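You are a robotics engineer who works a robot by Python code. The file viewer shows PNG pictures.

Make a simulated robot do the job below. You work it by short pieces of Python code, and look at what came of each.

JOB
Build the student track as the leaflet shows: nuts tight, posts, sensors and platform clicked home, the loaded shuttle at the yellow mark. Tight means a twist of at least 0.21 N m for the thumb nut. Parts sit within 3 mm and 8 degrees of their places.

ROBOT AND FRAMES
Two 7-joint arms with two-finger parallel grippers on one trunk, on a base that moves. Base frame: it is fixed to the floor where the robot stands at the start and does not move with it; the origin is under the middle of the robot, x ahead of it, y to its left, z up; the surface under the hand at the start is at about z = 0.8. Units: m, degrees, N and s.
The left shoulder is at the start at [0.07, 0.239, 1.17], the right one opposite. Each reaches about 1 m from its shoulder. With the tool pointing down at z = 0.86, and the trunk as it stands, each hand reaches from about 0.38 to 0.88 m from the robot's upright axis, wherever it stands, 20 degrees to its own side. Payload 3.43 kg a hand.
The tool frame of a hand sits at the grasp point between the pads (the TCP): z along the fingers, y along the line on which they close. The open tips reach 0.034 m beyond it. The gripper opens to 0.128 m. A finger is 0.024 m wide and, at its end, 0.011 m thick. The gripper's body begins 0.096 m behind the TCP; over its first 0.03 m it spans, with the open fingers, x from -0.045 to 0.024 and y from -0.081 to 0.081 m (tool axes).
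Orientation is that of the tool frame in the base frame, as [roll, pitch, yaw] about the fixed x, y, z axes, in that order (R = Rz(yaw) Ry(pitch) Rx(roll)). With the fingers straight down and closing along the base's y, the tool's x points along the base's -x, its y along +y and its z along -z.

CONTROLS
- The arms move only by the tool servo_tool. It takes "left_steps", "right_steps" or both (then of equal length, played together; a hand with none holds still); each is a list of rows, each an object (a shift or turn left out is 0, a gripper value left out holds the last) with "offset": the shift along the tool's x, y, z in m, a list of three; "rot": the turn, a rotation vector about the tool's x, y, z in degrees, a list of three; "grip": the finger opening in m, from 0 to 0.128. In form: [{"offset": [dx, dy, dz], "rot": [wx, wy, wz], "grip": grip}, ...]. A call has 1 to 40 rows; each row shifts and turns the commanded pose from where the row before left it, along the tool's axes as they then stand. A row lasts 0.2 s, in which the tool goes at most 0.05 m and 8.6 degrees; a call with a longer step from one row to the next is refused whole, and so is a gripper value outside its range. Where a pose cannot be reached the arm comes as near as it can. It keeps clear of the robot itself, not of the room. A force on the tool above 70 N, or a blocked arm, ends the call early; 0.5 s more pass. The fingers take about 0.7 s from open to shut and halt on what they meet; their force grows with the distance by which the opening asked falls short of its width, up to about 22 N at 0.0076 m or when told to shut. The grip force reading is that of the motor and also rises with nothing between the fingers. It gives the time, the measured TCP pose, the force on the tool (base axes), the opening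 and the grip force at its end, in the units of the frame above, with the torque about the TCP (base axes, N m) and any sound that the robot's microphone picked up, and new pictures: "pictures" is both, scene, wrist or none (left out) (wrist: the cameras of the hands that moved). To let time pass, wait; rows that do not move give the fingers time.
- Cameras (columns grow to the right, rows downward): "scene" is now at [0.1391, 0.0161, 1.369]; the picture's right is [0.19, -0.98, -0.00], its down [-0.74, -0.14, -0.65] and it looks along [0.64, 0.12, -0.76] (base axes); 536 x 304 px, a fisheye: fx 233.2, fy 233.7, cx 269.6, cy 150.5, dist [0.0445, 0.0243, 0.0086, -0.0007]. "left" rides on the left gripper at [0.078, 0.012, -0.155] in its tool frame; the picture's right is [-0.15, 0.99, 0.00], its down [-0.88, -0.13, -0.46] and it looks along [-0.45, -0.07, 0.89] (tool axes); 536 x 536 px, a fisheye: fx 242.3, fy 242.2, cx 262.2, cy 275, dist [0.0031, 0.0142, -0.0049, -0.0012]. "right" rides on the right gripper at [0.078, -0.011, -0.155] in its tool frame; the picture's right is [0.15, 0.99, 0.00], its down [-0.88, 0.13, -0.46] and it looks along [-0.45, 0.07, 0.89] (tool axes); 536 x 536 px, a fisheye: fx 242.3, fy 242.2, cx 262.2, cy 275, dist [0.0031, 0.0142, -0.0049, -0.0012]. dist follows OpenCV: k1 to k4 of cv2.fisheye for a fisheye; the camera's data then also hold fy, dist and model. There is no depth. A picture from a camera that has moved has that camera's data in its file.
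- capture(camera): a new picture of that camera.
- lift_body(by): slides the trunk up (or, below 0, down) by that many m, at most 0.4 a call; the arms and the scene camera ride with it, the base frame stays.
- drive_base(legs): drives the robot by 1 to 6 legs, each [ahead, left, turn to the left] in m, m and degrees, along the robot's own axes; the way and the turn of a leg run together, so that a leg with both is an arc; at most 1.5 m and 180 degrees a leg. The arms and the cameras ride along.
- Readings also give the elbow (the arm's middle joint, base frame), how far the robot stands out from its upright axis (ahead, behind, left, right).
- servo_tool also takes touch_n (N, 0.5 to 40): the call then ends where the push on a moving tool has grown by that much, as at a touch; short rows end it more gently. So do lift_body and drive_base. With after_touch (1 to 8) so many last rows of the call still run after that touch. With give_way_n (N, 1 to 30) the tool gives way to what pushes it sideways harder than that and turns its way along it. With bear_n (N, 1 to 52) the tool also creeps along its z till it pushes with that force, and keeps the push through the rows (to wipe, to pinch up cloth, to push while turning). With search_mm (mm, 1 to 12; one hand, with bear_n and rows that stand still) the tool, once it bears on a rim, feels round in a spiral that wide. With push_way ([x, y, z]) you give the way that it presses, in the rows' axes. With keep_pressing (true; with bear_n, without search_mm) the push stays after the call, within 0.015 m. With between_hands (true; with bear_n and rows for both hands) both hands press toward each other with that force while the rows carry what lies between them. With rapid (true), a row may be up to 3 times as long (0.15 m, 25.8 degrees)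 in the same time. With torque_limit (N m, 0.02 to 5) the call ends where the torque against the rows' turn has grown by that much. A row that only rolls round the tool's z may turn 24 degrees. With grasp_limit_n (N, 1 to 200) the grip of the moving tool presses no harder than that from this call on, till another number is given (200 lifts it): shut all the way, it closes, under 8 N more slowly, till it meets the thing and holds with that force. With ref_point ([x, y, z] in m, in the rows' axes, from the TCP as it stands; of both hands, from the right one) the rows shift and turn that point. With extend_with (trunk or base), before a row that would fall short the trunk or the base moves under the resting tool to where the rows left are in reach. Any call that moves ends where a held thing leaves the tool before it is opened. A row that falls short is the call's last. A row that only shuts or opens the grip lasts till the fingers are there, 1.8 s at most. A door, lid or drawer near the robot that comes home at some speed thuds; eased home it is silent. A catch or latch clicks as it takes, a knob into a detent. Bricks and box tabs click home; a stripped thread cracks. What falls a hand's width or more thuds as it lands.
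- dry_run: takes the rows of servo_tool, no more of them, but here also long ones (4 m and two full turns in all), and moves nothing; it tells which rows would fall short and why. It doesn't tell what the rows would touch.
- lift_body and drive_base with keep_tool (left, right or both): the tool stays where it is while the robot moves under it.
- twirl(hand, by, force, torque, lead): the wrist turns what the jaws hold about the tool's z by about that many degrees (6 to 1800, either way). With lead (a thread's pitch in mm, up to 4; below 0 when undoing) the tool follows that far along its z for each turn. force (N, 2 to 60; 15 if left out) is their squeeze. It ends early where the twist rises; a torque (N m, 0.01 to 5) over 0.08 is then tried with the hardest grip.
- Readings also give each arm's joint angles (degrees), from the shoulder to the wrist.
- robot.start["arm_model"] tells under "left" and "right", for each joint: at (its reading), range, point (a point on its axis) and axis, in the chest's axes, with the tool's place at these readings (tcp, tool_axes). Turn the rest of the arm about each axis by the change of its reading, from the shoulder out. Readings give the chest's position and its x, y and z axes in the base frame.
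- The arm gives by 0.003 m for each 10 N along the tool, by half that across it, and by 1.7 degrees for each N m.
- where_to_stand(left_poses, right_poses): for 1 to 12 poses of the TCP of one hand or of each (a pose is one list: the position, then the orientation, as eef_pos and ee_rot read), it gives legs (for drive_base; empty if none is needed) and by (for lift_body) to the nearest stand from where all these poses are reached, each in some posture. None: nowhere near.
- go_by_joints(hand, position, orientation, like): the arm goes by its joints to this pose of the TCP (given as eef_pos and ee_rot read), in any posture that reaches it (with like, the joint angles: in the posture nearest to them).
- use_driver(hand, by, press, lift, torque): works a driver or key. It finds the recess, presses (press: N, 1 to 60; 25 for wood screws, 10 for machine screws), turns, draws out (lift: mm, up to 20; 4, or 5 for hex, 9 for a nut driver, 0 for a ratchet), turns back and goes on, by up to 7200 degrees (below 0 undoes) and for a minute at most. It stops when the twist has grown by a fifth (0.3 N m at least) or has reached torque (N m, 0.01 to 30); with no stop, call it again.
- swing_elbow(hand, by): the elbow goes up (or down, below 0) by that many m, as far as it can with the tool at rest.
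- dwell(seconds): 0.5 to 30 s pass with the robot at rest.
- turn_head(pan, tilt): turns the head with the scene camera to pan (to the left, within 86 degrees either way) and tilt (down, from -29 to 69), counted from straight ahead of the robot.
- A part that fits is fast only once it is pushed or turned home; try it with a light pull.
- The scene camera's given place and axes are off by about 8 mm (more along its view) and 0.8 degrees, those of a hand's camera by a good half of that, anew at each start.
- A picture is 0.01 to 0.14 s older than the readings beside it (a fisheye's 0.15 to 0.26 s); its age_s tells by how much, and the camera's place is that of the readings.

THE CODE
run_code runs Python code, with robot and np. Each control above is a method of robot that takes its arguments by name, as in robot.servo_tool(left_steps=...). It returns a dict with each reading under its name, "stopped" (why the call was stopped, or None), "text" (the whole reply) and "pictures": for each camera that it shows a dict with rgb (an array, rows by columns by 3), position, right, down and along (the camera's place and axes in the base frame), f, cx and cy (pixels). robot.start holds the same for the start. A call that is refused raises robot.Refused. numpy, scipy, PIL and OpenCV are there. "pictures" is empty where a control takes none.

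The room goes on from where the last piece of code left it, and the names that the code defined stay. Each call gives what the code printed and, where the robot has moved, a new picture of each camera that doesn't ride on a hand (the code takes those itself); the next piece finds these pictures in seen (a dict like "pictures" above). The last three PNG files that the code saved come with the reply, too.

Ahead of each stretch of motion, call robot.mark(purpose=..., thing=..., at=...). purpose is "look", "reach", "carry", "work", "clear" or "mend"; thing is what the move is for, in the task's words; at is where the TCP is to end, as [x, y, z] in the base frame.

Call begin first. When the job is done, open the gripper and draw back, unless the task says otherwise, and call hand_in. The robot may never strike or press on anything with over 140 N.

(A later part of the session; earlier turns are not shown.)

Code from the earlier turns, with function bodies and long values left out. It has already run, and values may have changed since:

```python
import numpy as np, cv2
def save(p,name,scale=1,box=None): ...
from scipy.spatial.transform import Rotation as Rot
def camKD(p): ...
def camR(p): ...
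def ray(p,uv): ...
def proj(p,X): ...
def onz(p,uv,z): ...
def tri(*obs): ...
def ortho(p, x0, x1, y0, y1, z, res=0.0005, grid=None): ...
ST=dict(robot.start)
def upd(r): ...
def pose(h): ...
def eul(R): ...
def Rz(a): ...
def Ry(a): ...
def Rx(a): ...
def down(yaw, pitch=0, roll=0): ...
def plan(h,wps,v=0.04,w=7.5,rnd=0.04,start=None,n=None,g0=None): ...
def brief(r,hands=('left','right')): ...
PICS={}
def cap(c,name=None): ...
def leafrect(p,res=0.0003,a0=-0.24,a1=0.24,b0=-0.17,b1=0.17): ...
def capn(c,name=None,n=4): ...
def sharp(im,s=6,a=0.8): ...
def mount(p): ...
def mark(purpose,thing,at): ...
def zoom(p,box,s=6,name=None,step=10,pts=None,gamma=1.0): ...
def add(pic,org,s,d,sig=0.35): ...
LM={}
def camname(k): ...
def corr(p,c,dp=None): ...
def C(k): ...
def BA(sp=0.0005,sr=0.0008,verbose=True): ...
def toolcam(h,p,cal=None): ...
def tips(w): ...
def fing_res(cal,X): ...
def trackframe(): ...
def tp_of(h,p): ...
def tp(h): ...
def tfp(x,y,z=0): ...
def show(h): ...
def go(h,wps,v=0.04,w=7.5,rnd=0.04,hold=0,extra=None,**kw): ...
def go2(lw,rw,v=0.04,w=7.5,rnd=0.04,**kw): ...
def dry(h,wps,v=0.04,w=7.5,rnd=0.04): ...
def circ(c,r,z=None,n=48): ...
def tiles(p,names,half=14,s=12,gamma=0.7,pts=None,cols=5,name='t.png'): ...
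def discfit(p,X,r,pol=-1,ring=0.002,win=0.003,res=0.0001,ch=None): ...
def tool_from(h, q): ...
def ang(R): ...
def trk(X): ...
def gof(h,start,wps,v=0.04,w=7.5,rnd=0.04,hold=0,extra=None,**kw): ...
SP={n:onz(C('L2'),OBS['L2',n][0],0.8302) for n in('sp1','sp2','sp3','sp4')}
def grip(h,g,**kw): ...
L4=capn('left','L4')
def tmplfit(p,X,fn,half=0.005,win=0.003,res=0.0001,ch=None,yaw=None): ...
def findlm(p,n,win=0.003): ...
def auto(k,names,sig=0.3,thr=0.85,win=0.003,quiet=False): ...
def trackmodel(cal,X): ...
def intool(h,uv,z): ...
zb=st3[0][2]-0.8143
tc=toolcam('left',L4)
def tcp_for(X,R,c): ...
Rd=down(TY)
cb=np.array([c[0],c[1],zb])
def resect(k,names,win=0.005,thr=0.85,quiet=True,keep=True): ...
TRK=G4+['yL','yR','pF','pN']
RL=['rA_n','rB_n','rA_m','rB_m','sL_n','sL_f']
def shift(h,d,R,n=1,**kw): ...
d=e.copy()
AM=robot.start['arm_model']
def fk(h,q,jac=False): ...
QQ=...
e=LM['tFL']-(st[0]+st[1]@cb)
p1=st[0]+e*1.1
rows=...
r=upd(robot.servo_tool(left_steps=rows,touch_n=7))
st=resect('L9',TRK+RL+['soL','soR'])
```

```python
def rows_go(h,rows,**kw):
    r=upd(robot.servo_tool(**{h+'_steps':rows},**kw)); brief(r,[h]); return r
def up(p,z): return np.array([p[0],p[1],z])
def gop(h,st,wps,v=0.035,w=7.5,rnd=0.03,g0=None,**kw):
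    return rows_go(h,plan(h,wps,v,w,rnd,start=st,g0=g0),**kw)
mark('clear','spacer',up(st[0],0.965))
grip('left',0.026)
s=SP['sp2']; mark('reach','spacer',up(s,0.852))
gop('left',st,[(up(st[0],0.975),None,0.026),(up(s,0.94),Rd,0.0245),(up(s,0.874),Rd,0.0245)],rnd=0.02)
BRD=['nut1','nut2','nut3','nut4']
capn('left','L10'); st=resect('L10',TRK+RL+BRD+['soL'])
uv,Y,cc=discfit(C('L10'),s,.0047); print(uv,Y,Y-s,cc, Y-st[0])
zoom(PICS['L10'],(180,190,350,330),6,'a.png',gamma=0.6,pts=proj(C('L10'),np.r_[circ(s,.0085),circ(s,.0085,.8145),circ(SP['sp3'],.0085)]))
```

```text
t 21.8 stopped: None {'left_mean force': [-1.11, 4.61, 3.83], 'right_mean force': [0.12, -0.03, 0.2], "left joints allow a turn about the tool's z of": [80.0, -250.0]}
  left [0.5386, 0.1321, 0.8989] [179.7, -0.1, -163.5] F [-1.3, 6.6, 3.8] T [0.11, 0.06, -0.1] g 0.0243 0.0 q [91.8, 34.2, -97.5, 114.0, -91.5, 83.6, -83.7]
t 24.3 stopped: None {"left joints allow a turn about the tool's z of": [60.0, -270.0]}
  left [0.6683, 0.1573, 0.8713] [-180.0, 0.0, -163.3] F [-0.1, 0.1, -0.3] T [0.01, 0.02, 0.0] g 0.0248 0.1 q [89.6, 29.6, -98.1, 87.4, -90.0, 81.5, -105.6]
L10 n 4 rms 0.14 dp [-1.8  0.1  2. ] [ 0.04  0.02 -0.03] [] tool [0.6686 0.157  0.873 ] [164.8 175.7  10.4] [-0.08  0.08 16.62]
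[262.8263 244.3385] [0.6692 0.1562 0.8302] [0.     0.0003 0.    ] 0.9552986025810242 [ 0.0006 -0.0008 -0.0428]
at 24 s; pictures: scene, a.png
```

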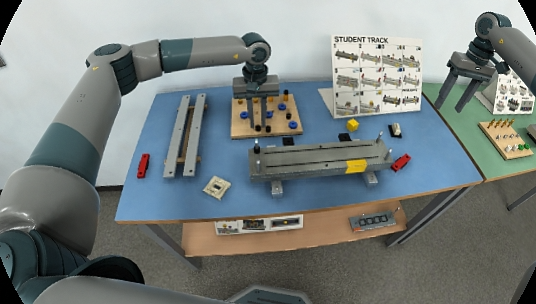

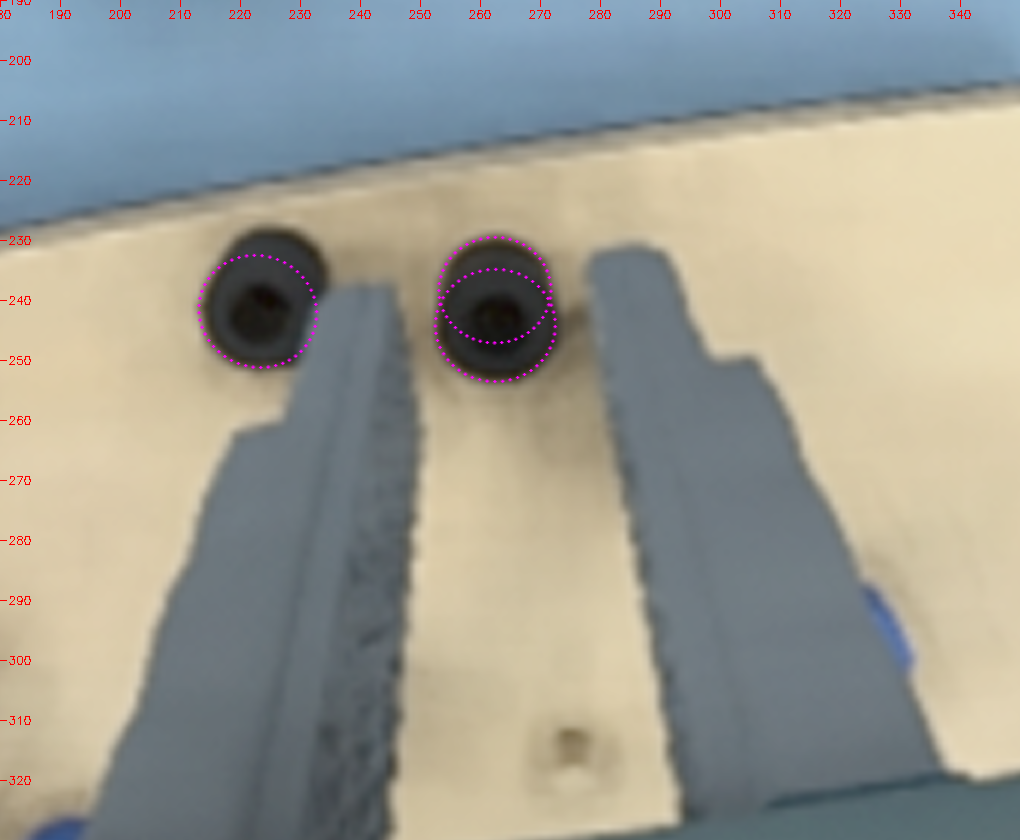

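```python
gop('left',st,[(up(Y,0.853),Rd)],v=0.012)
capn('left','L11'); stg=resect('L11',TRK+RL+BRD+['soL'])
grip('left',0.0)
T=LM['tNL']; mark('carry','spacer',up(T,0.901))
gop('left',stg,[(up(stg[0],0.90),None),(up(tfp(.07,.185),0.99),None),(up(T,0.995),Rd),(up(T,0.968),Rd)],rnd=0.025)
capn('left','L12'); st=resect('L12',TRK+RL+['soL','soR'])
def heldsp(p,zb,name='a.png'):
    q=toolcam('left',p); q['rgb']=p['rgb']
    uv,Y,cc=tmplfit(q,np.array([0,0,zb-0.0075]),lambda x,y:1.*((x/.0022)**2+(y/.004)**2<1),half=0.005,yaw=0)
    c=Y.copy(); print('lens',uv,c,cc)
    zoom(p,(235,205,295,275),14,name,gamma=0.5,step=5,pts=proj(q,np.r_[circ(c,.0085,zb),circ(c,.0085,zb-.015),[c]]))
    return np.array([c[0],c[1],zb])
print(heldsp(L4,0.0381)); zb=stg[0][2]-0.8143; cb=heldsp(PICS['L12'],zb); print(cb,trk(st[0]+st[1]@cb))
```

```text
t 25.5 stopped: None {"left joints allow a turn about the tool's z of": [60.0, -280.0]}
  left [0.6697, 0.1573, 0.8519] [-180.0, 0.0, -163.3] F [0.4, 0.6, 0.4] T [0.03, 0.01, -0.02] g 0.025 0.0 q [88.1, 29.2, -98.6, 86.7, -91.2, 80.2, -105.7]
L11 n 3 rms 0.07 dp [ 0.4 -0.4  1.6] [ 0.   -0.01 -0.  ] [] tool [0.6694 0.1564 0.8534] [165.5 175.   -9.2] [-0.03  0.14 16.58]
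t 26.4 stopped: None {'left_mean force': [0.43, 0.03, 2.16], 'right_mean force': [-0.23, -0.02, -0.19], "left joints allow a turn about the tool's z of": [60.0, -280.0]}
  left [0.6697, 0.1571, 0.8522] [179.9, -0.1, -163.3] F [0.7, -0.1, 2.4] T [-0.01, -0.01, -0.03] g 0.0162 22.4 q [88.1, 29.2, -98.6, 86.6, -91.2, 80.2, -105.8]
t 29.4 stopped: None {"left joints allow a turn about the tool's z of": [100.0, -260.0]}
  left [0.4751, 0.1065, 0.9637] [179.9, 0.3, -162.9] F [-0.2, -0.2, 0.4] T [0.01, 0.02, -0.03] g 0.0162 22.6 q [97.8, 32.7, -94.1, 124.5, -85.0, 86.5, -71.5]
L12 n 12 rms 0.10 dp [-0.6  0.2 -0.2] [ 0.02  0.01 -0.02] [] tool [0.4762 0.1064 0.9645] [-34.1 182.4 101.9] [ 0.04 -0.19 17.12]
lens [263.7106 249.4361] [-0.0004 -0.0002  0.0306] 0.9158732295036316
[-0.0004 -0.0002  0.0381]
lens [263.5761 249.0167] [-0.0004 -0.0003  0.0316] 0.9221429228782654
[-0.0004 -0.0003  0.0391] [-33.5 182.2  62.8]
at 29 s; pictures: scene, a.png
```

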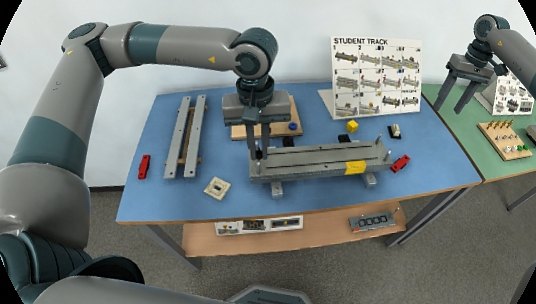

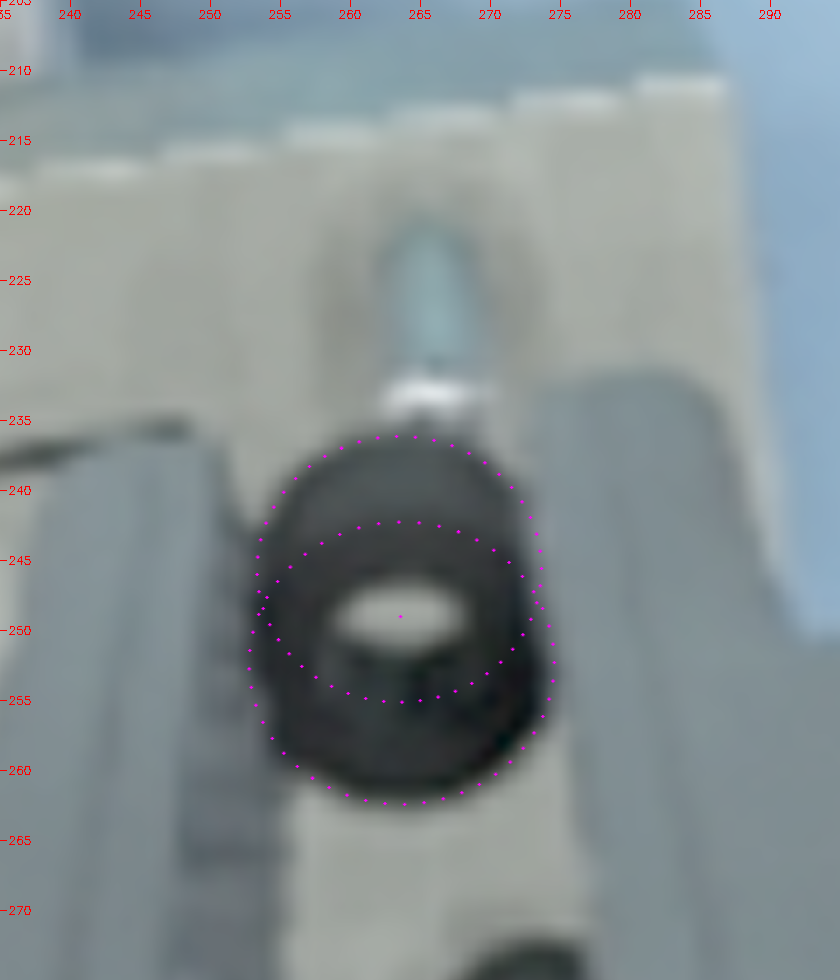

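```python
print(ST['text'])
k=12
def look(h='left',names=None,**kw):
    global k; k+=1; nm=('L' if h=='left' else 'R')+str(k); capn(h,nm); st=resect(nm,names or (TRK+RL+['soL','soR']),**kw); return st,PICS[nm],nm
st,p,nm=look()
tgt=tcp_for(T+[0,0,.004],Rd,cb)
gop('left',st,[(up(tgt,st[0][2]-0.003),Rd),(tgt,Rd)],v=0.005,rnd=0.003)
st,p,nm=look(); e=T-(st[0]+st[1]@cb); print(e*1e3)
```

```text
clock: 29.4
left_eef_pos: [0.4751, 0.1065, 0.9637]
left_ee_rot: [179.9, 0.3, -162.9]
left_contact_force: [-0.2, -0.2, 0.4]
left_torque: [0.01, 0.02, -0.03]
left_grip_width: 0.0162
left_finger_force: 22.6
left_joint angles: [97.8, 32.7, -94.1, 124.5, -85.0, 86.5, -71.5]
left_elbow: [0.4447, 0.4431, 1.2211]
right_eef_pos: [0.7107, -0.4332, 1.0283]
right_ee_rot: [179.9, 0.5, -174.8]
right_contact_force: [-0.2, 0.2, 0.1]
right_torque: [0.01, -0.03, 0.02]
right_grip_width: 0.0701
right_finger_force: 0.0
right_joint angles: [96.2, 46.9, -85.4, 69.4, -89.4, 99.3, -162.5]
right_elbow: [0.3834, -0.5282, 1.2117]
left joints allow a turn about the tool's z of: [100.0, -260.0]
trunk travel left (down, up): [-0.65, 0.29]
robot x, y, heading: [0.002, -0.0003, 0.0]
stands out: [0.76, 0.299, 0.511, 0.603]
chest position: [0.0041, -0.001, 1.1713]
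chest axes: [[1.0, 0.0, -0.0045], [0.0, 1.0, 0.0008], [0.0045, -0.0008, 1.0]]
head pan, tilt: [10.7, 48.9]
L13 n 12 rms 0.11 dp [-0.6  0.2 -0.2] [ 0.02  0.01 -0.02] [] tool [0.4762 0.1064 0.9645] [-34.1 182.4 101.9] [ 0.04 -0.19 17.12]
t 30.8 stopped: None {"left joints allow a turn about the tool's z of": [100.0, -240.0]}
  left [0.4742, 0.1102, 0.9554] [179.8, 0.2, -163.4] F [0.5, 0.1, -0.6] T [0.0, 0.02, -0.01] g 0.0162 22.1 q [96.8, 33.2, -94.6, 125.0, -86.2, 86.2, -72.0]
L14 n 12 rms 0.12 dp [ 0.8 -0.5 -0.7] [-0.08 -0.01  0.08] [] tool [0.4753 0.1099 0.9554] [-33.9 186.   92.8] [ 0.2  -0.2  16.64]
[-0.3008 -0.6854 -5.9102]
at 31 s; pictures: scene
```

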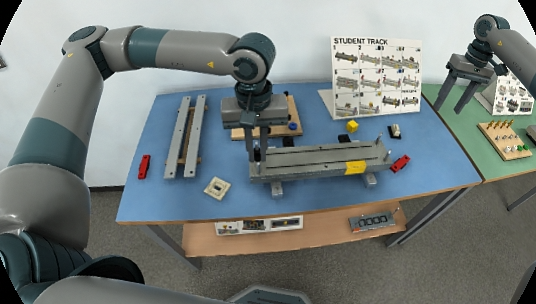

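```python
def slide(h,st,dxy,z,v=0.005,**kw):
    p1=st[0]+np.r_[dxy[:2],-0.002]
    return gop(h,st,[(p1,None),(up(p1,z),None)],v=v,rnd=0.001,**kw)
r=slide('left',st,e*0.8,0.862+zb,touch_n=7)
st,p,nm=look(); print(trk(st[0]+st[1]@cb)); zoom(p,(180,170,350,320),6,'a.png',gamma=0.6)
```

```text
t 33.8 stopped: None {"left joints allow a turn about the tool's z of": [100.0, -240.0]}
  left [0.4744, 0.1101, 0.9006] [179.8, 0.2, -163.4] F [0.4, -0.6, -0.6] T [-0.01, 0.01, -0.04] g 0.0162 21.9 q [91.4, 32.9, -97.5, 124.8, -93.3, 83.9, -71.4]
L15 n 11 rms 0.13 dp [0.4 0.1 1.7] [0.03 0.   0.04] [] tool [0.475  0.1096 0.9016] [-34.3 185.9  39. ] [ 0.07 -0.23 16.61]
[-33.7 185.6  -0.1]
at 34 s; pictures: scene, a.png
```

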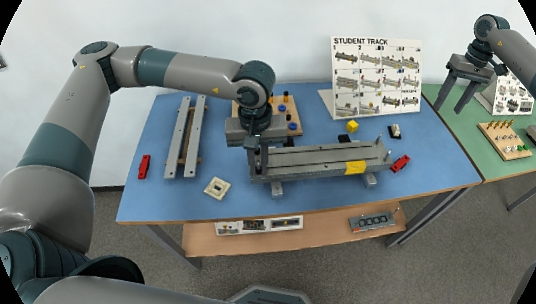

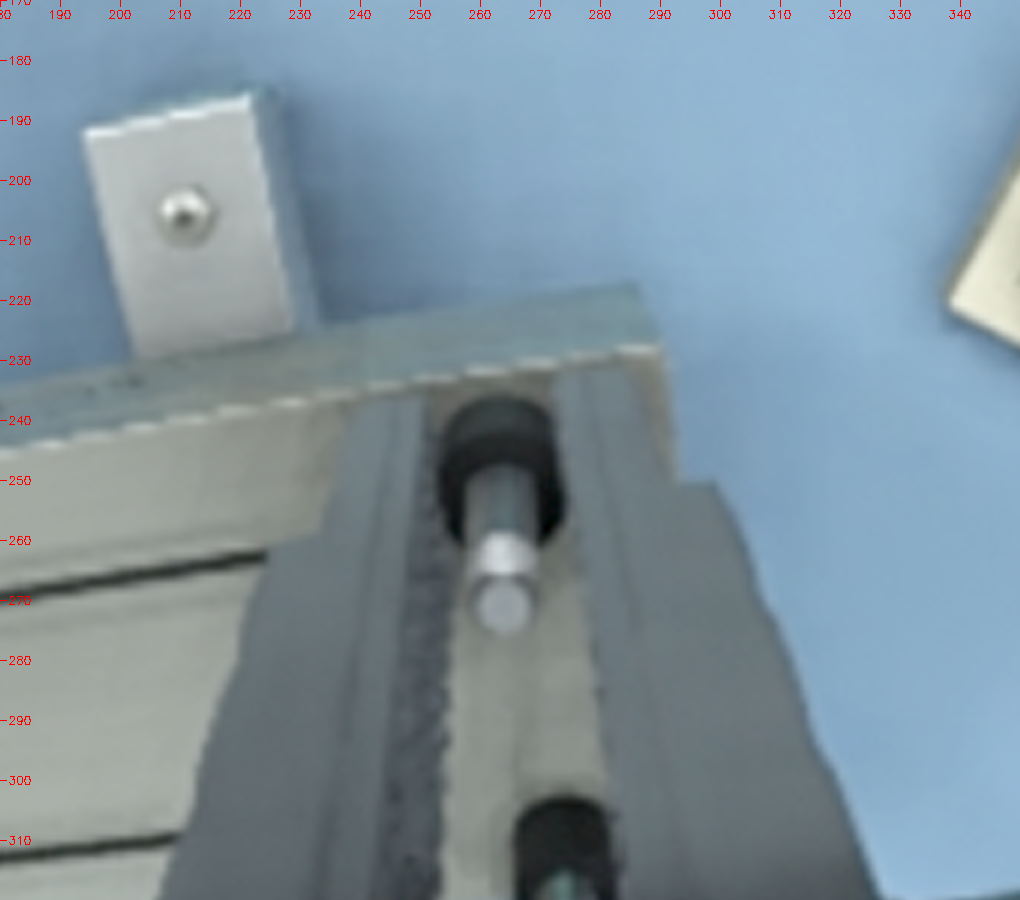

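```python
mark('clear','spacer',up(st[0],0.965))
grip('left',0.024)
s=SP['sp3']; mark('reach','spacer',up(s,0.853))
gop('left',st,[(up(st[0],0.98),None,0.024),(up(tfp(.07,.16),0.98),None,0.03),(up(s,0.93),Rd,0.032),(up(s,0.876),Rd,0.032)],rnd=0.025)
ALL=TRK+RL+BRD+['soL','soR']
st,p,nm=look(names=ALL)
uv,Y,cc=discfit(C(nm),s,.0047); print(uv,Y,Y-s,cc, Y-st[0])
zoom(p,(180,190,350,330),6,'a.png',gamma=0.6,pts=proj(C(nm),np.r_[circ(s,.0085),circ(s,.0085,.8145)]))
```

```text
t 34.5 stopped: None {'left_mean force': [-1.06, 4.7, 1.22], 'right_mean force': [0.17, 0.24, 0.01], "left joints allow a turn about the tool's z of": [100.0, -240.0]}
  left [0.4738, 0.1096, 0.9018] [179.5, 0.2, -163.2] F [-0.8, 6.3, 1.4] T [0.19, 0.04, 0.06] g 0.0228 0.0 q [91.6, 32.9, -97.6, 124.7, -93.0, 84.2, -71.3]
t 37.4 stopped: None {"left joints allow a turn about the tool's z of": [60.0, -270.0]}
  left [0.6711, 0.1222, 0.8732] [-180.0, -0.3, -163.4] F [0.2, -0.2, -0.6] T [0.02, 0.01, -0.01] g 0.0314 0.0 q [88.5, 25.7, -96.6, 85.2, -90.7, 82.5, -103.8]
L16 n 7 rms 0.16 dp [ 0.1 -0.3  1.5] [-0.    0.01 -0.04] [] tool [0.672  0.1229 0.8743] [158.3 142.1  11.8] [-0.01  0.2  16.59]
[263.1507 242.954 ] [0.6717 0.1223 0.8302] [0.0002 0.0002 0.    ] 0.9081600904464722 [-0.0003 -0.0006 -0.0441]
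at 37 s; pictures: scene, a.png
```

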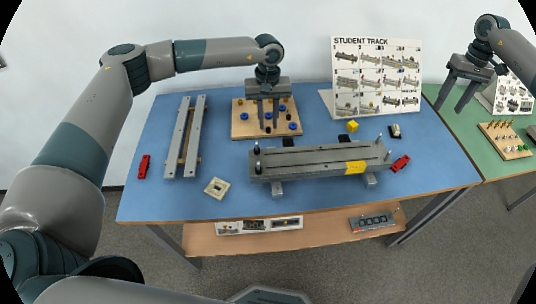

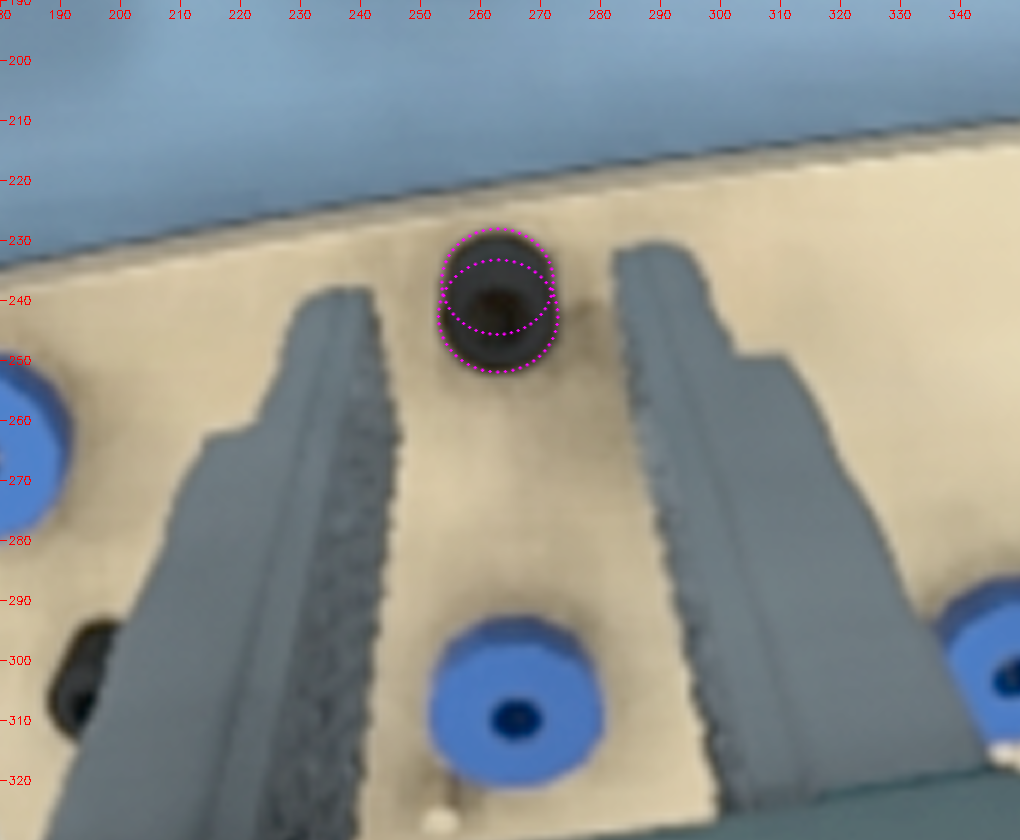

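```python
gop('left',st,[(up(Y,0.854),Rd)],v=0.012)
stg,p,nm=look(names=ALL)
grip('left',0.0)
T=LM['tFR']; mark('carry','spacer',up(T,0.905))
lw=[(up(stg[0],0.915),None),(up(tfp(.11,.06),0.985),None),(up(T,0.998),Rd),(up(T,0.970),Rd)]
rows=plan('left',lw,0.035,7.5,0.025,start=stg)
sr=tp('right'); rr=plan('right',[((0.72,-0.485,1.03),down(0))],start=sr,n=8); rr+=[{}]*(len(rows)-len(rr))
r=upd(robot.servo_tool(left_steps=rows,right_steps=rr)); brief(r)
zb=stg[0][2]-0.8143
st,p,nm=look(names=TRK+['soL','soR','sR_a','sR_b']); cb=heldsp(p,zb); print(cb,trk(st[0]+st[1]@cb)); save(p,'l.png',2)
```

```text
t 38.5 stopped: None {"left joints allow a turn about the tool's z of": [60.0, -270.0]}
  left [0.6706, 0.1201, 0.8547] [-179.9, -0.3, -163.4] F [1.2, -0.2, 0.1] T [0.01, -0.01, -0.04] g 0.0314 0.1 q [87.0, 25.2, -97.1, 84.5, -91.9, 81.2, -103.8]
L17 n 6 rms 0.13 dp [-0.7 -0.7  1.3] [ 0.05  0.01 -0.02] [] tool [0.6719 0.1206 0.8558] [157.6 140.   -6.8] [-0.07  0.17 16.51]
t 39.1 stopped: None {'left_mean force': [-0.15, -0.13, -0.12], 'right_mean force': [-0.01, -0.31, -0.08], "left joints allow a turn about the tool's z of": [60.0, -270.0]}
  left [0.6706, 0.1203, 0.8543] [-180.0, -0.3, -163.4] F [0.0, -0.4, 0.3] T [-0.01, -0.03, 0.02] g 0.017 21.8 q [87.0, 25.1, -97.2, 84.4, -91.9, 81.2, -103.9]
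t 43.5 stopped: None {"left joints allow a turn about the tool's z of": [70.0, -270.0], "right joints allow a turn about the tool's z of": [340.0, 0.0]}
  left [0.6457, -0.2266, 0.9673] [-179.8, 0.0, -163.5] F [-0.3, 0.0, -0.5] T [-0.01, 0.0, 0.0] g 0.017 22.1 q [94.9, -19.6, -92.5, 44.1, -83.9, 90.0, -99.8]
  right [0.7192, -0.4832, 1.0316] [179.9, 0.1, 179.9] F [0.0, 1.1, 0.5] T [-0.03, 0.01, 0.0] g 0.0701 0.1 q [97.2, 46.8, -86.1, 60.6, -90.3, 100.0, -166.0]
L18 n 10 rms 0.13 dp [ 0.3 -0.3  0.6] [-0.01  0.   -0.  ] [] tool [ 0.6463 -0.2266  0.9677] [  33.4 -185.4  105.1] [-0.22  0.07 16.57]
lens [263.8692 249.1553] [-0.0015 -0.0002  0.034 ] 0.9478733539581299
[-0.0015 -0.0002  0.0415] [  34.9 -185.7   63.6]
at 44 s; pictures: scene, a.png, l.png
```

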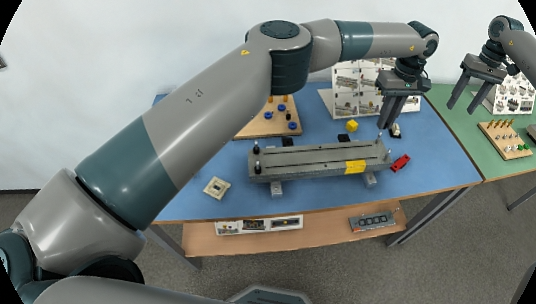

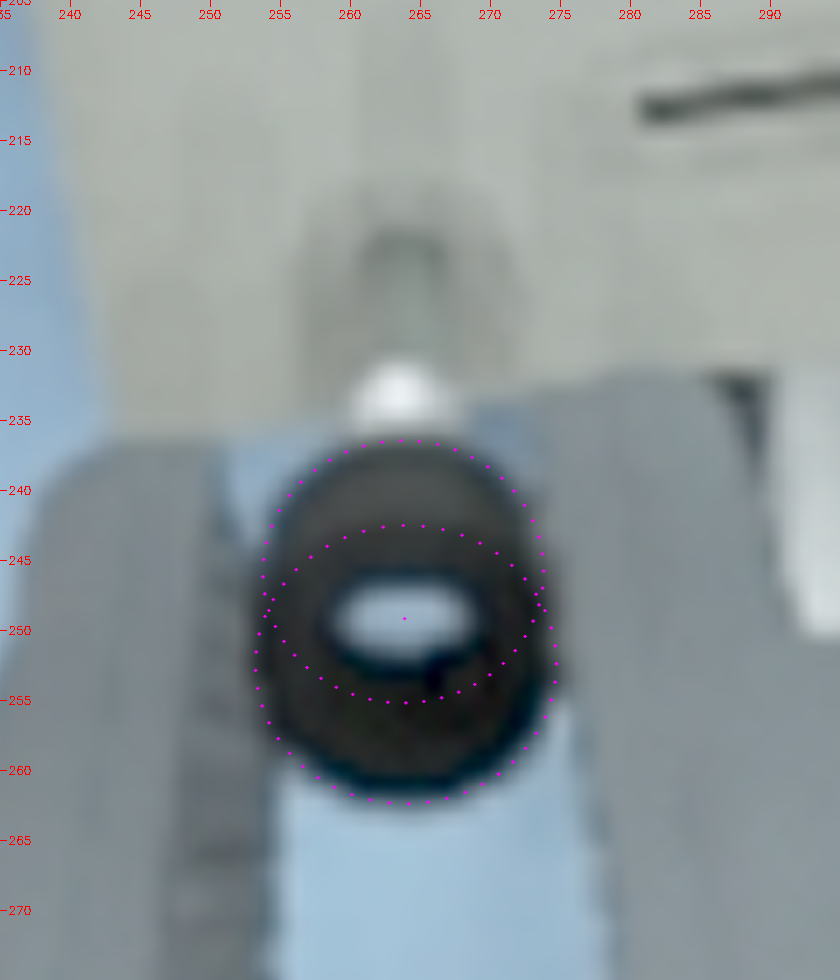

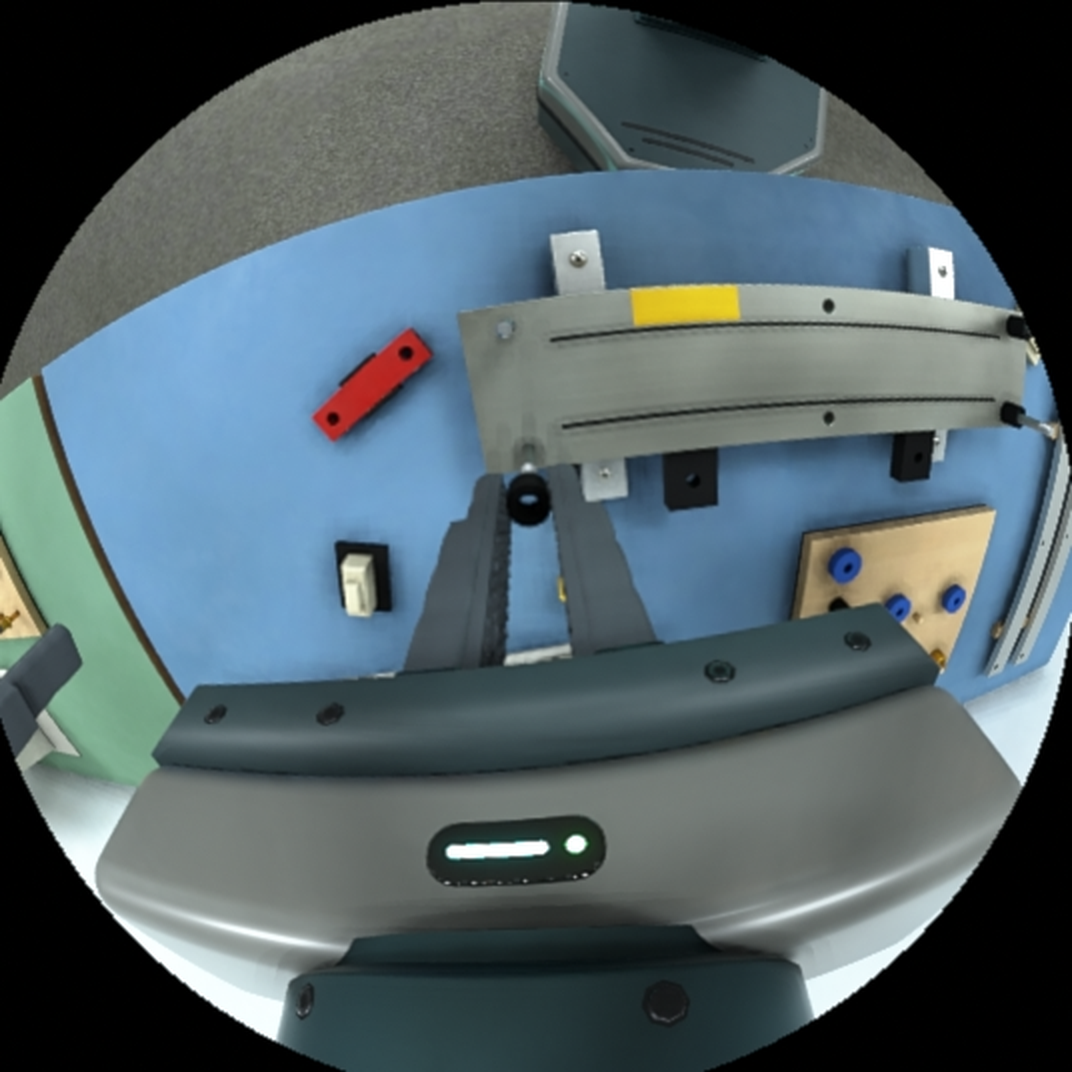

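```python
RT=TRK+['soL','soR','sR_a','sR_b']
def onstud(T,cb,st,names,zend,Rd=Rd,h='left',gap=0.004,tol=0.0009,touch=7):
    tgt=tcp_for(T+[0,0,gap],Rd,cb)
    gop(h,st,[(up(tgt,st[0][2]-0.003),Rd),(tgt,Rd)],v=0.005,rnd=0.003)
    st,p,nm=look(h,names); e=T-(st[0]+st[1]@cb); print('err',e*1e3)
    if np.hypot(*e[:2])>0.002: return st,p,e,False
    r=slide(h,st,e*0.9,zend+cb[2],touch_n=touch)
    st,p,nm=look(h,names); print('bottom',trk(st[0]+st[1]@cb)); return st,p,e,r['stopped'] is None
cb=np.array([-0.0010,-0.0002,0.0403])
st,p,e,ok=onstud(T,cb,st,RT,0.8645); zoom(p,(180,170,350,320),6,'a.png',gamma=0.6); print(ok)
```

```text
t 45.6 stopped: None {"left joints allow a turn about the tool's z of": [70.0, -270.0]}
  left [0.6447, -0.2261, 0.9564] [179.6, -0.1, -162.9] F [-0.3, 0.6, 0.7] T [-0.02, 0.02, -0.02] g 0.017 21.4 q [94.0, -20.0, -93.2, 43.7, -84.3, 89.7, -99.4]
L19 n 10 rms 0.19 dp [-1.1 -1.3 -0.3] [-0.04  0.01  0.04] [] tool [ 0.6458 -0.2269  0.9558] [  32.8 -185.5   93.2] [ 0.37 -0.02 17.06]
err [-0.0061  0.1373 -5.0847]
t 47.3 stopped: stopped in row 6 (left hand): the force on the tool changed by as much as was asked; the commanded pose now lies on the row's line, as far along as the tool got {"left joints allow a turn about the tool's z of": [70.0, -270.0], 'stopped in row 6 (left hand)': "the force on the tool changed by as much as was asked; the commanded pose now lies on the row's line, as far along as the tool got"}
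  left [0.6451, -0.2252, 0.9404] [179.7, -0.2, -162.9] F [0.5, 0.0, 1.0] T [0.0, -0.02, -0.05] g 0.017 21.6 q [92.7, -19.9, -93.9, 43.9, -84.9, 88.6, -99.3]
L20 n 10 rms 0.21 dp [-0.5 -0.6 -0.6] [-0.05  0.    0.05] [] tool [ 0.6457 -0.2262  0.9392] [  33.  -184.8   76.6] [ 0.37  0.14 17.04]
bottom [  33.9 -184.7   36.3]
False
at 47 s; pictures: scene, a.png
```

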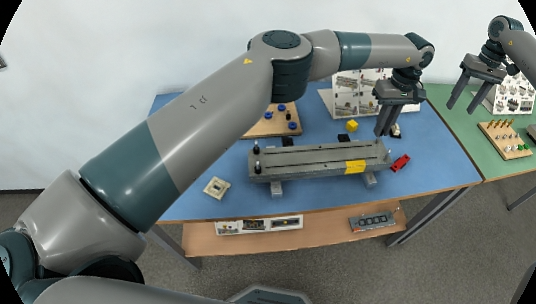

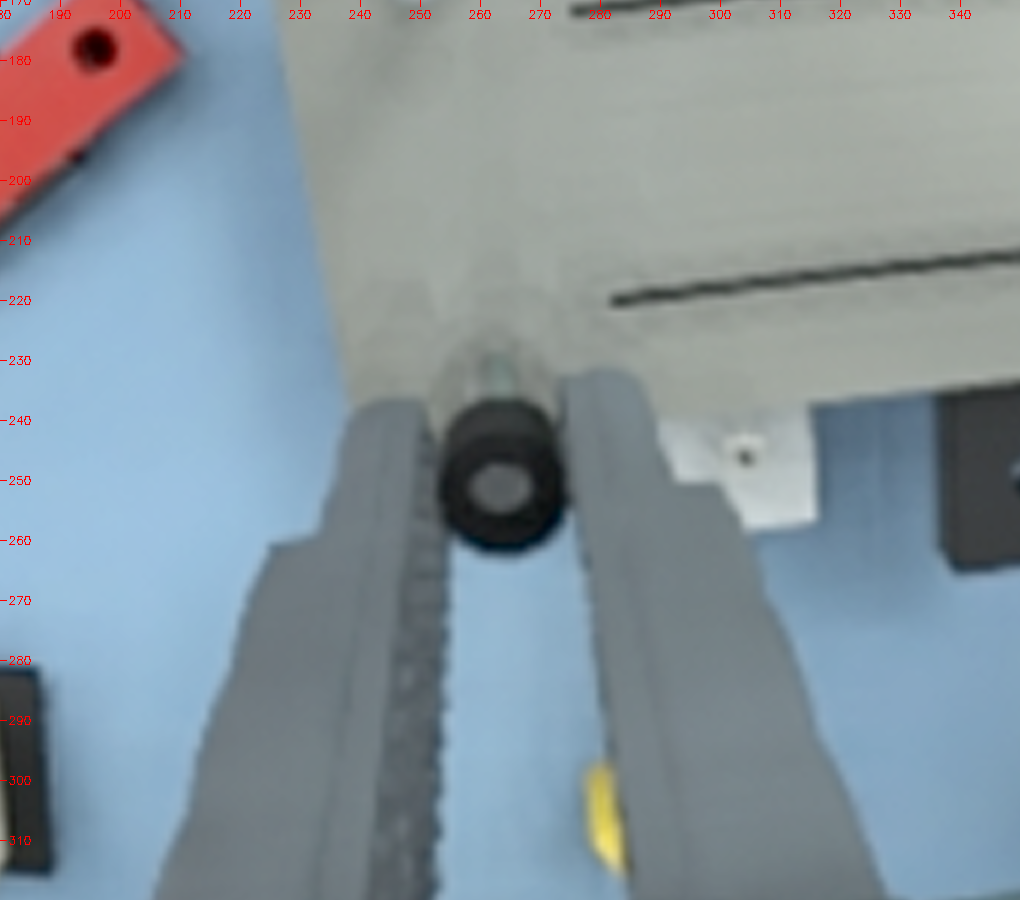

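```python
zoom(p,(245,225,285,270),20,'b.png',gamma=0.5,step=5,pts=np.r_[proj(C('L20'),circ(T,.003)),proj(tc,circ(cb,.0085,cb[2]-.015))])
e=T-(st[0]+st[1]@cb); e[2]=0; print(e)
p1=st[0]+e*1.3+[0,0,0.0005]
rows=plan('left',[(p1,None)],start=st,n=1)+plan('left',[(up(p1,0.8645+cb[2]),None)],v=0.005,start=(p1,st[1]))
r=rows_go('left',rows,touch_n=8)
st,p,nm=look('left',RT); print(trk(st[0]+st[1]@cb)); zoom(p,(180,170,350,320),6,'a.png',gamma=0.6)
```

```text
[ 0.0001 -0.0005  0.    ]
t 49.7 stopped: None {"left joints allow a turn about the tool's z of": [70.0, -270.0]}
  left [0.6458, -0.2267, 0.9052] [179.7, -0.2, -162.9] F [-0.5, -2.2, 0.7] T [-0.02, 0.03, 0.0] g 0.017 21.9 q [89.9, -20.0, -95.4, 43.4, -86.3, 86.3, -99.6]
L21 n 7 rms 0.21 dp [ 0.3 -0.8  0.8] [-0.01 -0.    0.03] [] tool [ 0.6465 -0.226   0.9073] [  33.8 -184.9   44.7] [ 0.32  0.18 17.05]
[  34.7 -184.8    4.4]
at 50 s; pictures: scene, b.png, a.png
```

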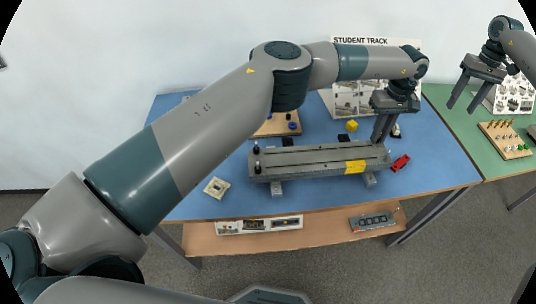

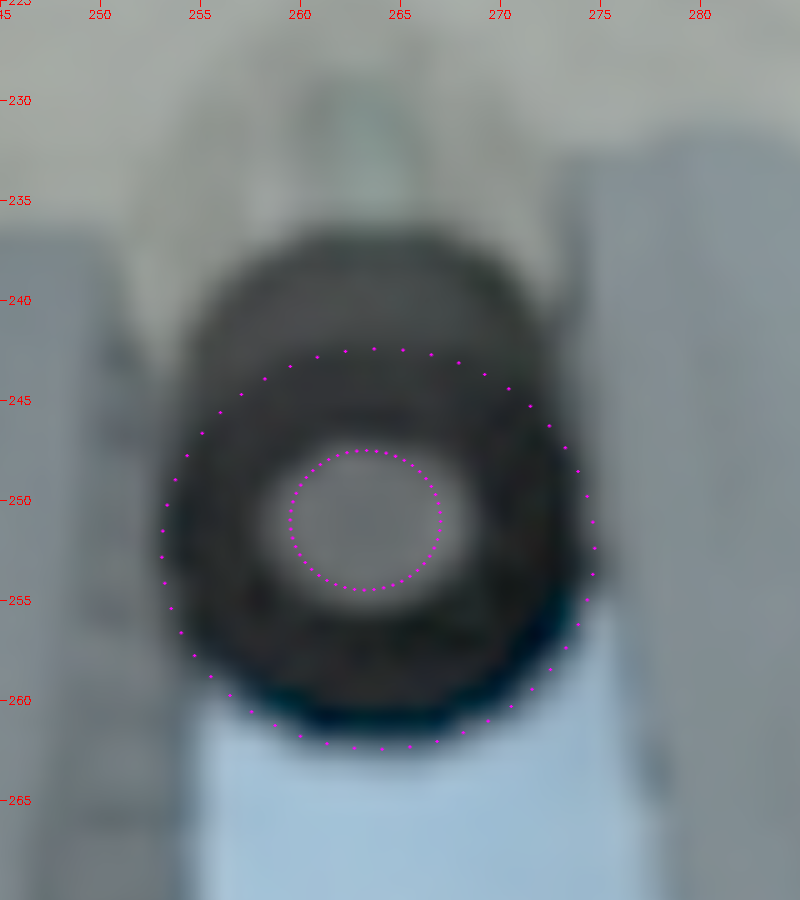

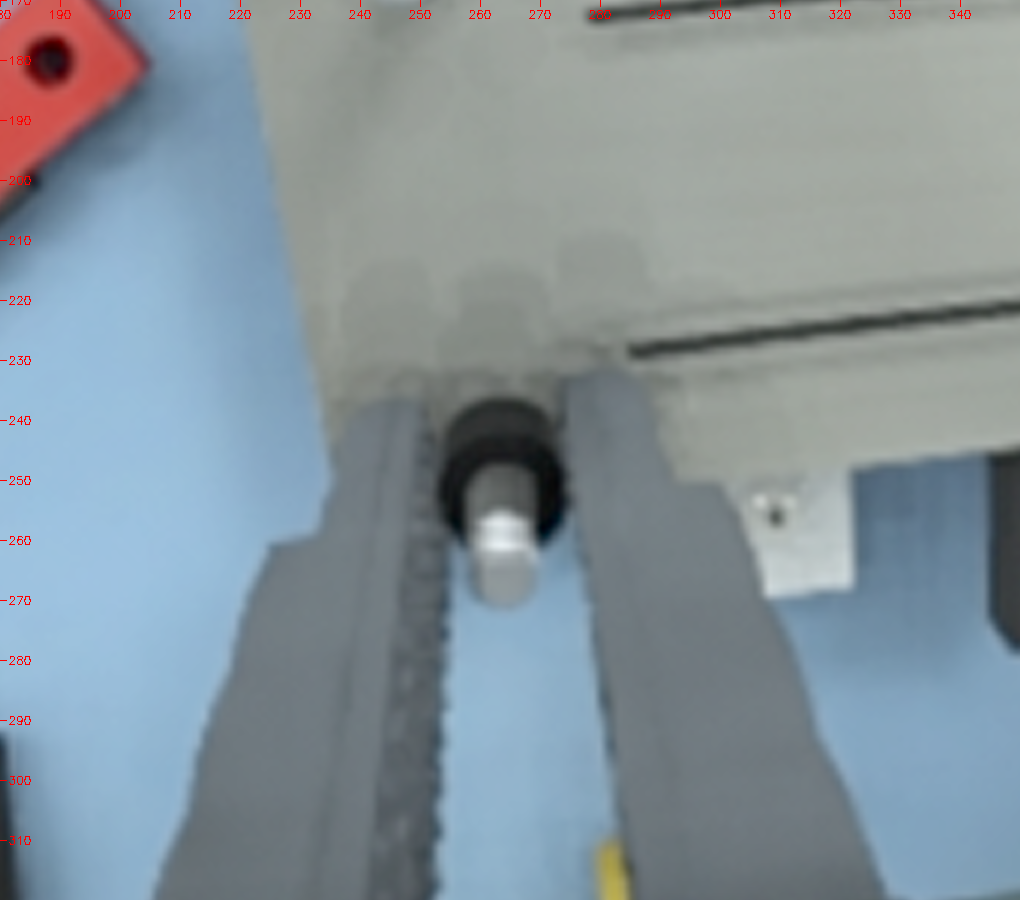

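```python
def gop2(sl_,lw,sr_,rw,v=0.035,w=7.5,rnd=0.03,delay=(0,0),same=True,**kw):
    a=plan('left',lw,v,w,rnd,start=sl_); b=plan('right',rw,v,w,rnd,start=sr_)
    n=max(len(a)+delay[0],len(b)+delay[1])
    if same: a=plan('left',lw,v,w,rnd,start=sl_,n=n-delay[0]); b=plan('right',rw,v,w,rnd,start=sr_,n=n-delay[1])
    a=[{}]*delay[0]+a; b=[{}]*delay[1]+b; a+=[{}]*(n-len(a)); b+=[{}]*(n-len(b))
    if kw.pop('dry',False): print(n,robot.dry_run(left_steps=a,right_steps=b)['text']); return
    r=upd(robot.servo_tool(left_steps=a,right_steps=b,**kw)); brief(r); return r
mark('clear','spacer',up(st[0],0.97))
grip('left',0.024)
s=SP['sp4']; sr=tp('right')
lw=[(up(st[0],0.99),None,0.024),((0.785,0.295,0.99),Rd,0.032)]
rw=[((0.715,-0.15,1.0),down(12),0.05),(up(s,0.96),Rd,0.034),(up(s,0.878),Rd,0.034)]
gop2(st,lw,sr,rw,delay=(0,3),dry=True)
mark('reach','spacer',up(s,0.854))
gop2(st,lw,sr,rw,delay=(0,3))
RB=TRK+BRD+['soL','soR']
sr,p,nm=look('right',RB); save(p,'r.png',2)
stl,pl,nml=look('left',ALL); save(pl,'l.png',2)
```

```text
t 50.4 stopped: None {'left_mean force': [-0.11, -0.45, 0.24], 'right_mean force': [0.08, 0.15, 0.26], "left joints allow a turn about the tool's z of": [70.0, -270.0]}
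  left [0.6459, -0.2262, 0.9048] [179.7, 0.4, -163.0] F [-0.2, -0.7, 0.5] T [-0.05, 0.01, 0.01] g 0.0241 0.1 q [90.0, -19.9, -95.6, 44.0, -86.6, 86.1, -99.1]
23 every row is in reach
t 56.7 stopped: None {"left joints allow a turn about the tool's z of": [30.0, -310.0], "right joints allow a turn about the tool's z of": [320.0, -20.0]}
  left [0.7854, 0.2954, 0.9901] [-179.8, 0.3, -163.4] F [0.5, 0.0, -0.5] T [0.03, -0.01, 0.0] g 0.0309 0.0 q [95.5, 28.2, -92.0, 54.4, -86.8, 92.8, -137.2]
  right [0.748, 0.0616, 0.8798] [-180.0, 0.1, -163.7] F [0.8, 0.0, -0.5] T [-0.01, 0.0, -0.03] g 0.0339 0.1 q [85.4, -5.8, -89.6, 41.6, -94.0, 86.9, -149.0]
R22 n 4 rms 0.33 dp [-0.4  0.2 -0.2] [0.   0.01 0.03] [('nut2', [-0.5, 0.7])] tool [0.7495 0.0631 0.8787] [215.4  62.6  16.1] [-0.15  0.02 16.47]
L23 n 6 rms 0.17 dp [ 0.3 -0.3  0. ] [-0.   -0.    0.04] [] tool [0.7853 0.2961 0.9898] [316.4 275.6 127.2] [ 0.08 -0.4  16.54]
at 57 s; pictures: scene, r.png, l.png
```

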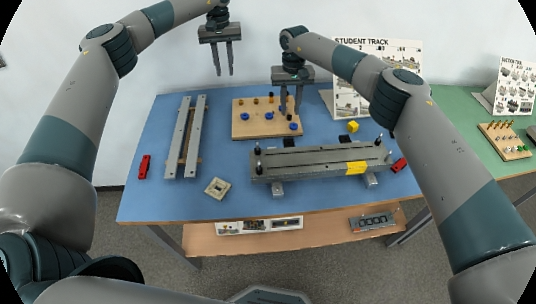

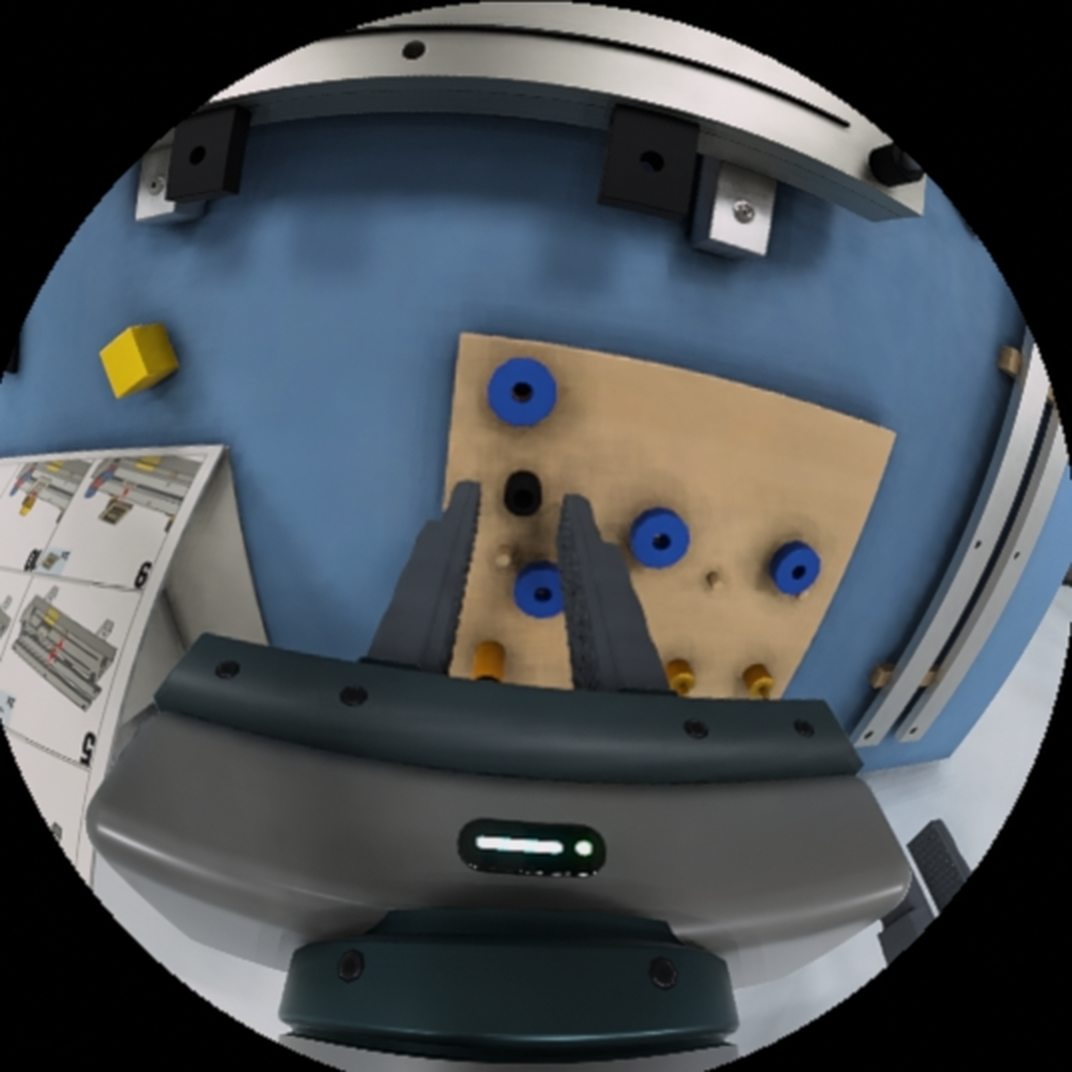

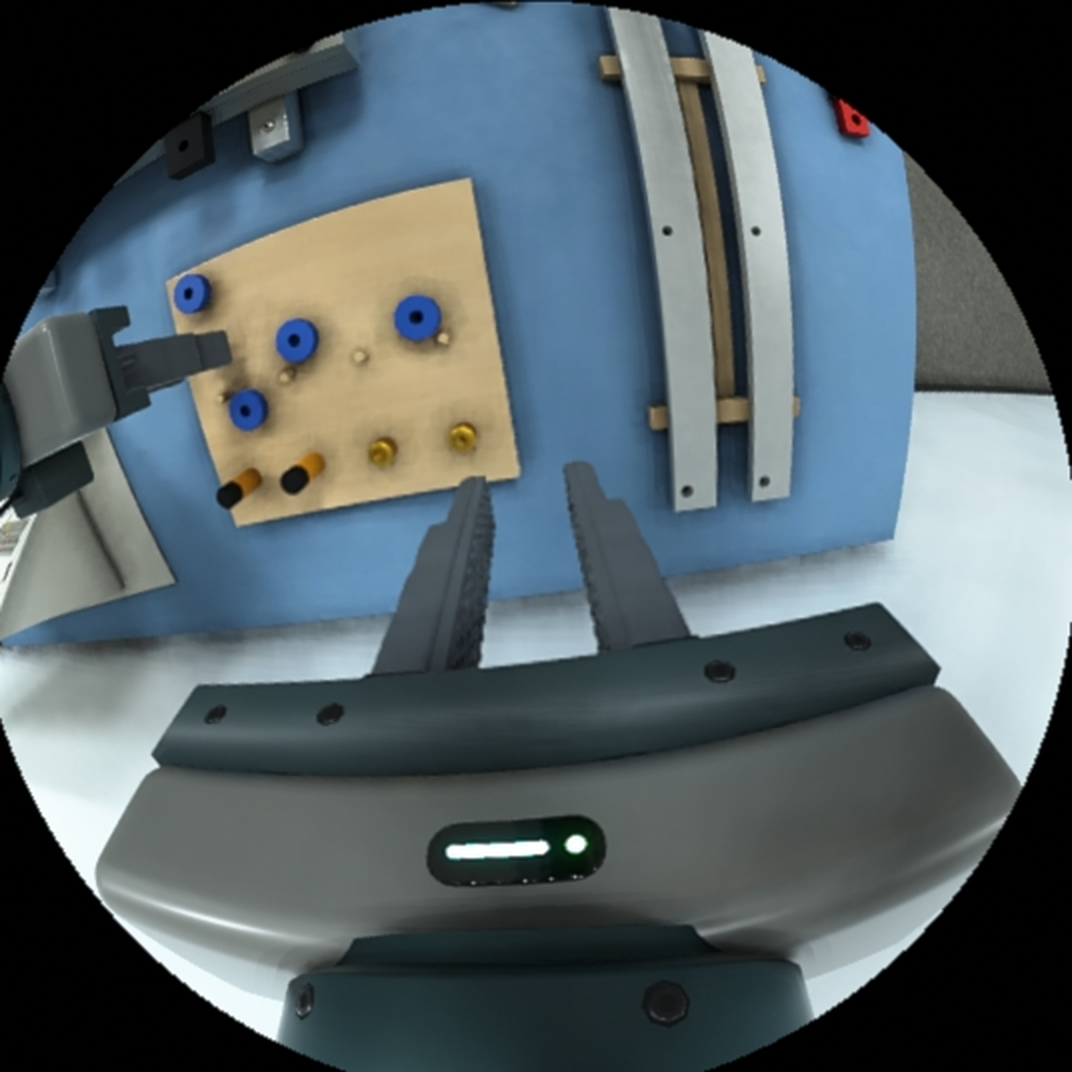

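```python
auto('R22',['gFL','pF','soL','soR','nut1','nut3','nut4','rA_m','rB_m','rA_f','rB_f'],thr=0.75,win=0.002)
auto('L23',['rA_f','rB_f','soL','sL_f'],thr=0.8,win=0.002)
zoom(PICS['L23'],(100,190,270,270),8,'a.png',gamma=0.8); zoom(PICS['R22'],(215,155,460,355),5.5,'b.png',gamma=0.7)
```

```text
R22 pF [206.5  24.8] [-0.7 -0.2] 0.75 REJ
  R22 soL [326.9  79.8] [-1.5  0.8] 0.75 REJ
  R22 soR [98.3 77.2] [-0.6 -0.8] 0.78 
  R22 nut1 [398.9 285.7] [ 0.  -0.2] 0.99 
  R22 nut3 [330.5 270.7] [0.4 0.1] 0.96 
  R22 nut4 [271.  296.8] [ 0.1 -0.1] 0.96 
  R22 rA_m [488.6 271.8] [-0.3 -0.5] 0.97 
  R22 rB_m [507.9 277.2] [ 0.  -0.9] 0.93 
  R22 rA_f [433.8 367.1] [0.8 0.7] 0.97 
  R22 rB_f [456.2 364.8] [-0.2  0.1] 0.94 
  L23 rA_f [343.  245.2] [ 0.6 -0.1] 0.97 
  L23 rB_f [381.7 240.4] [-0.1  0.6] 0.97
at 57 s; pictures: a.png, b.png
```

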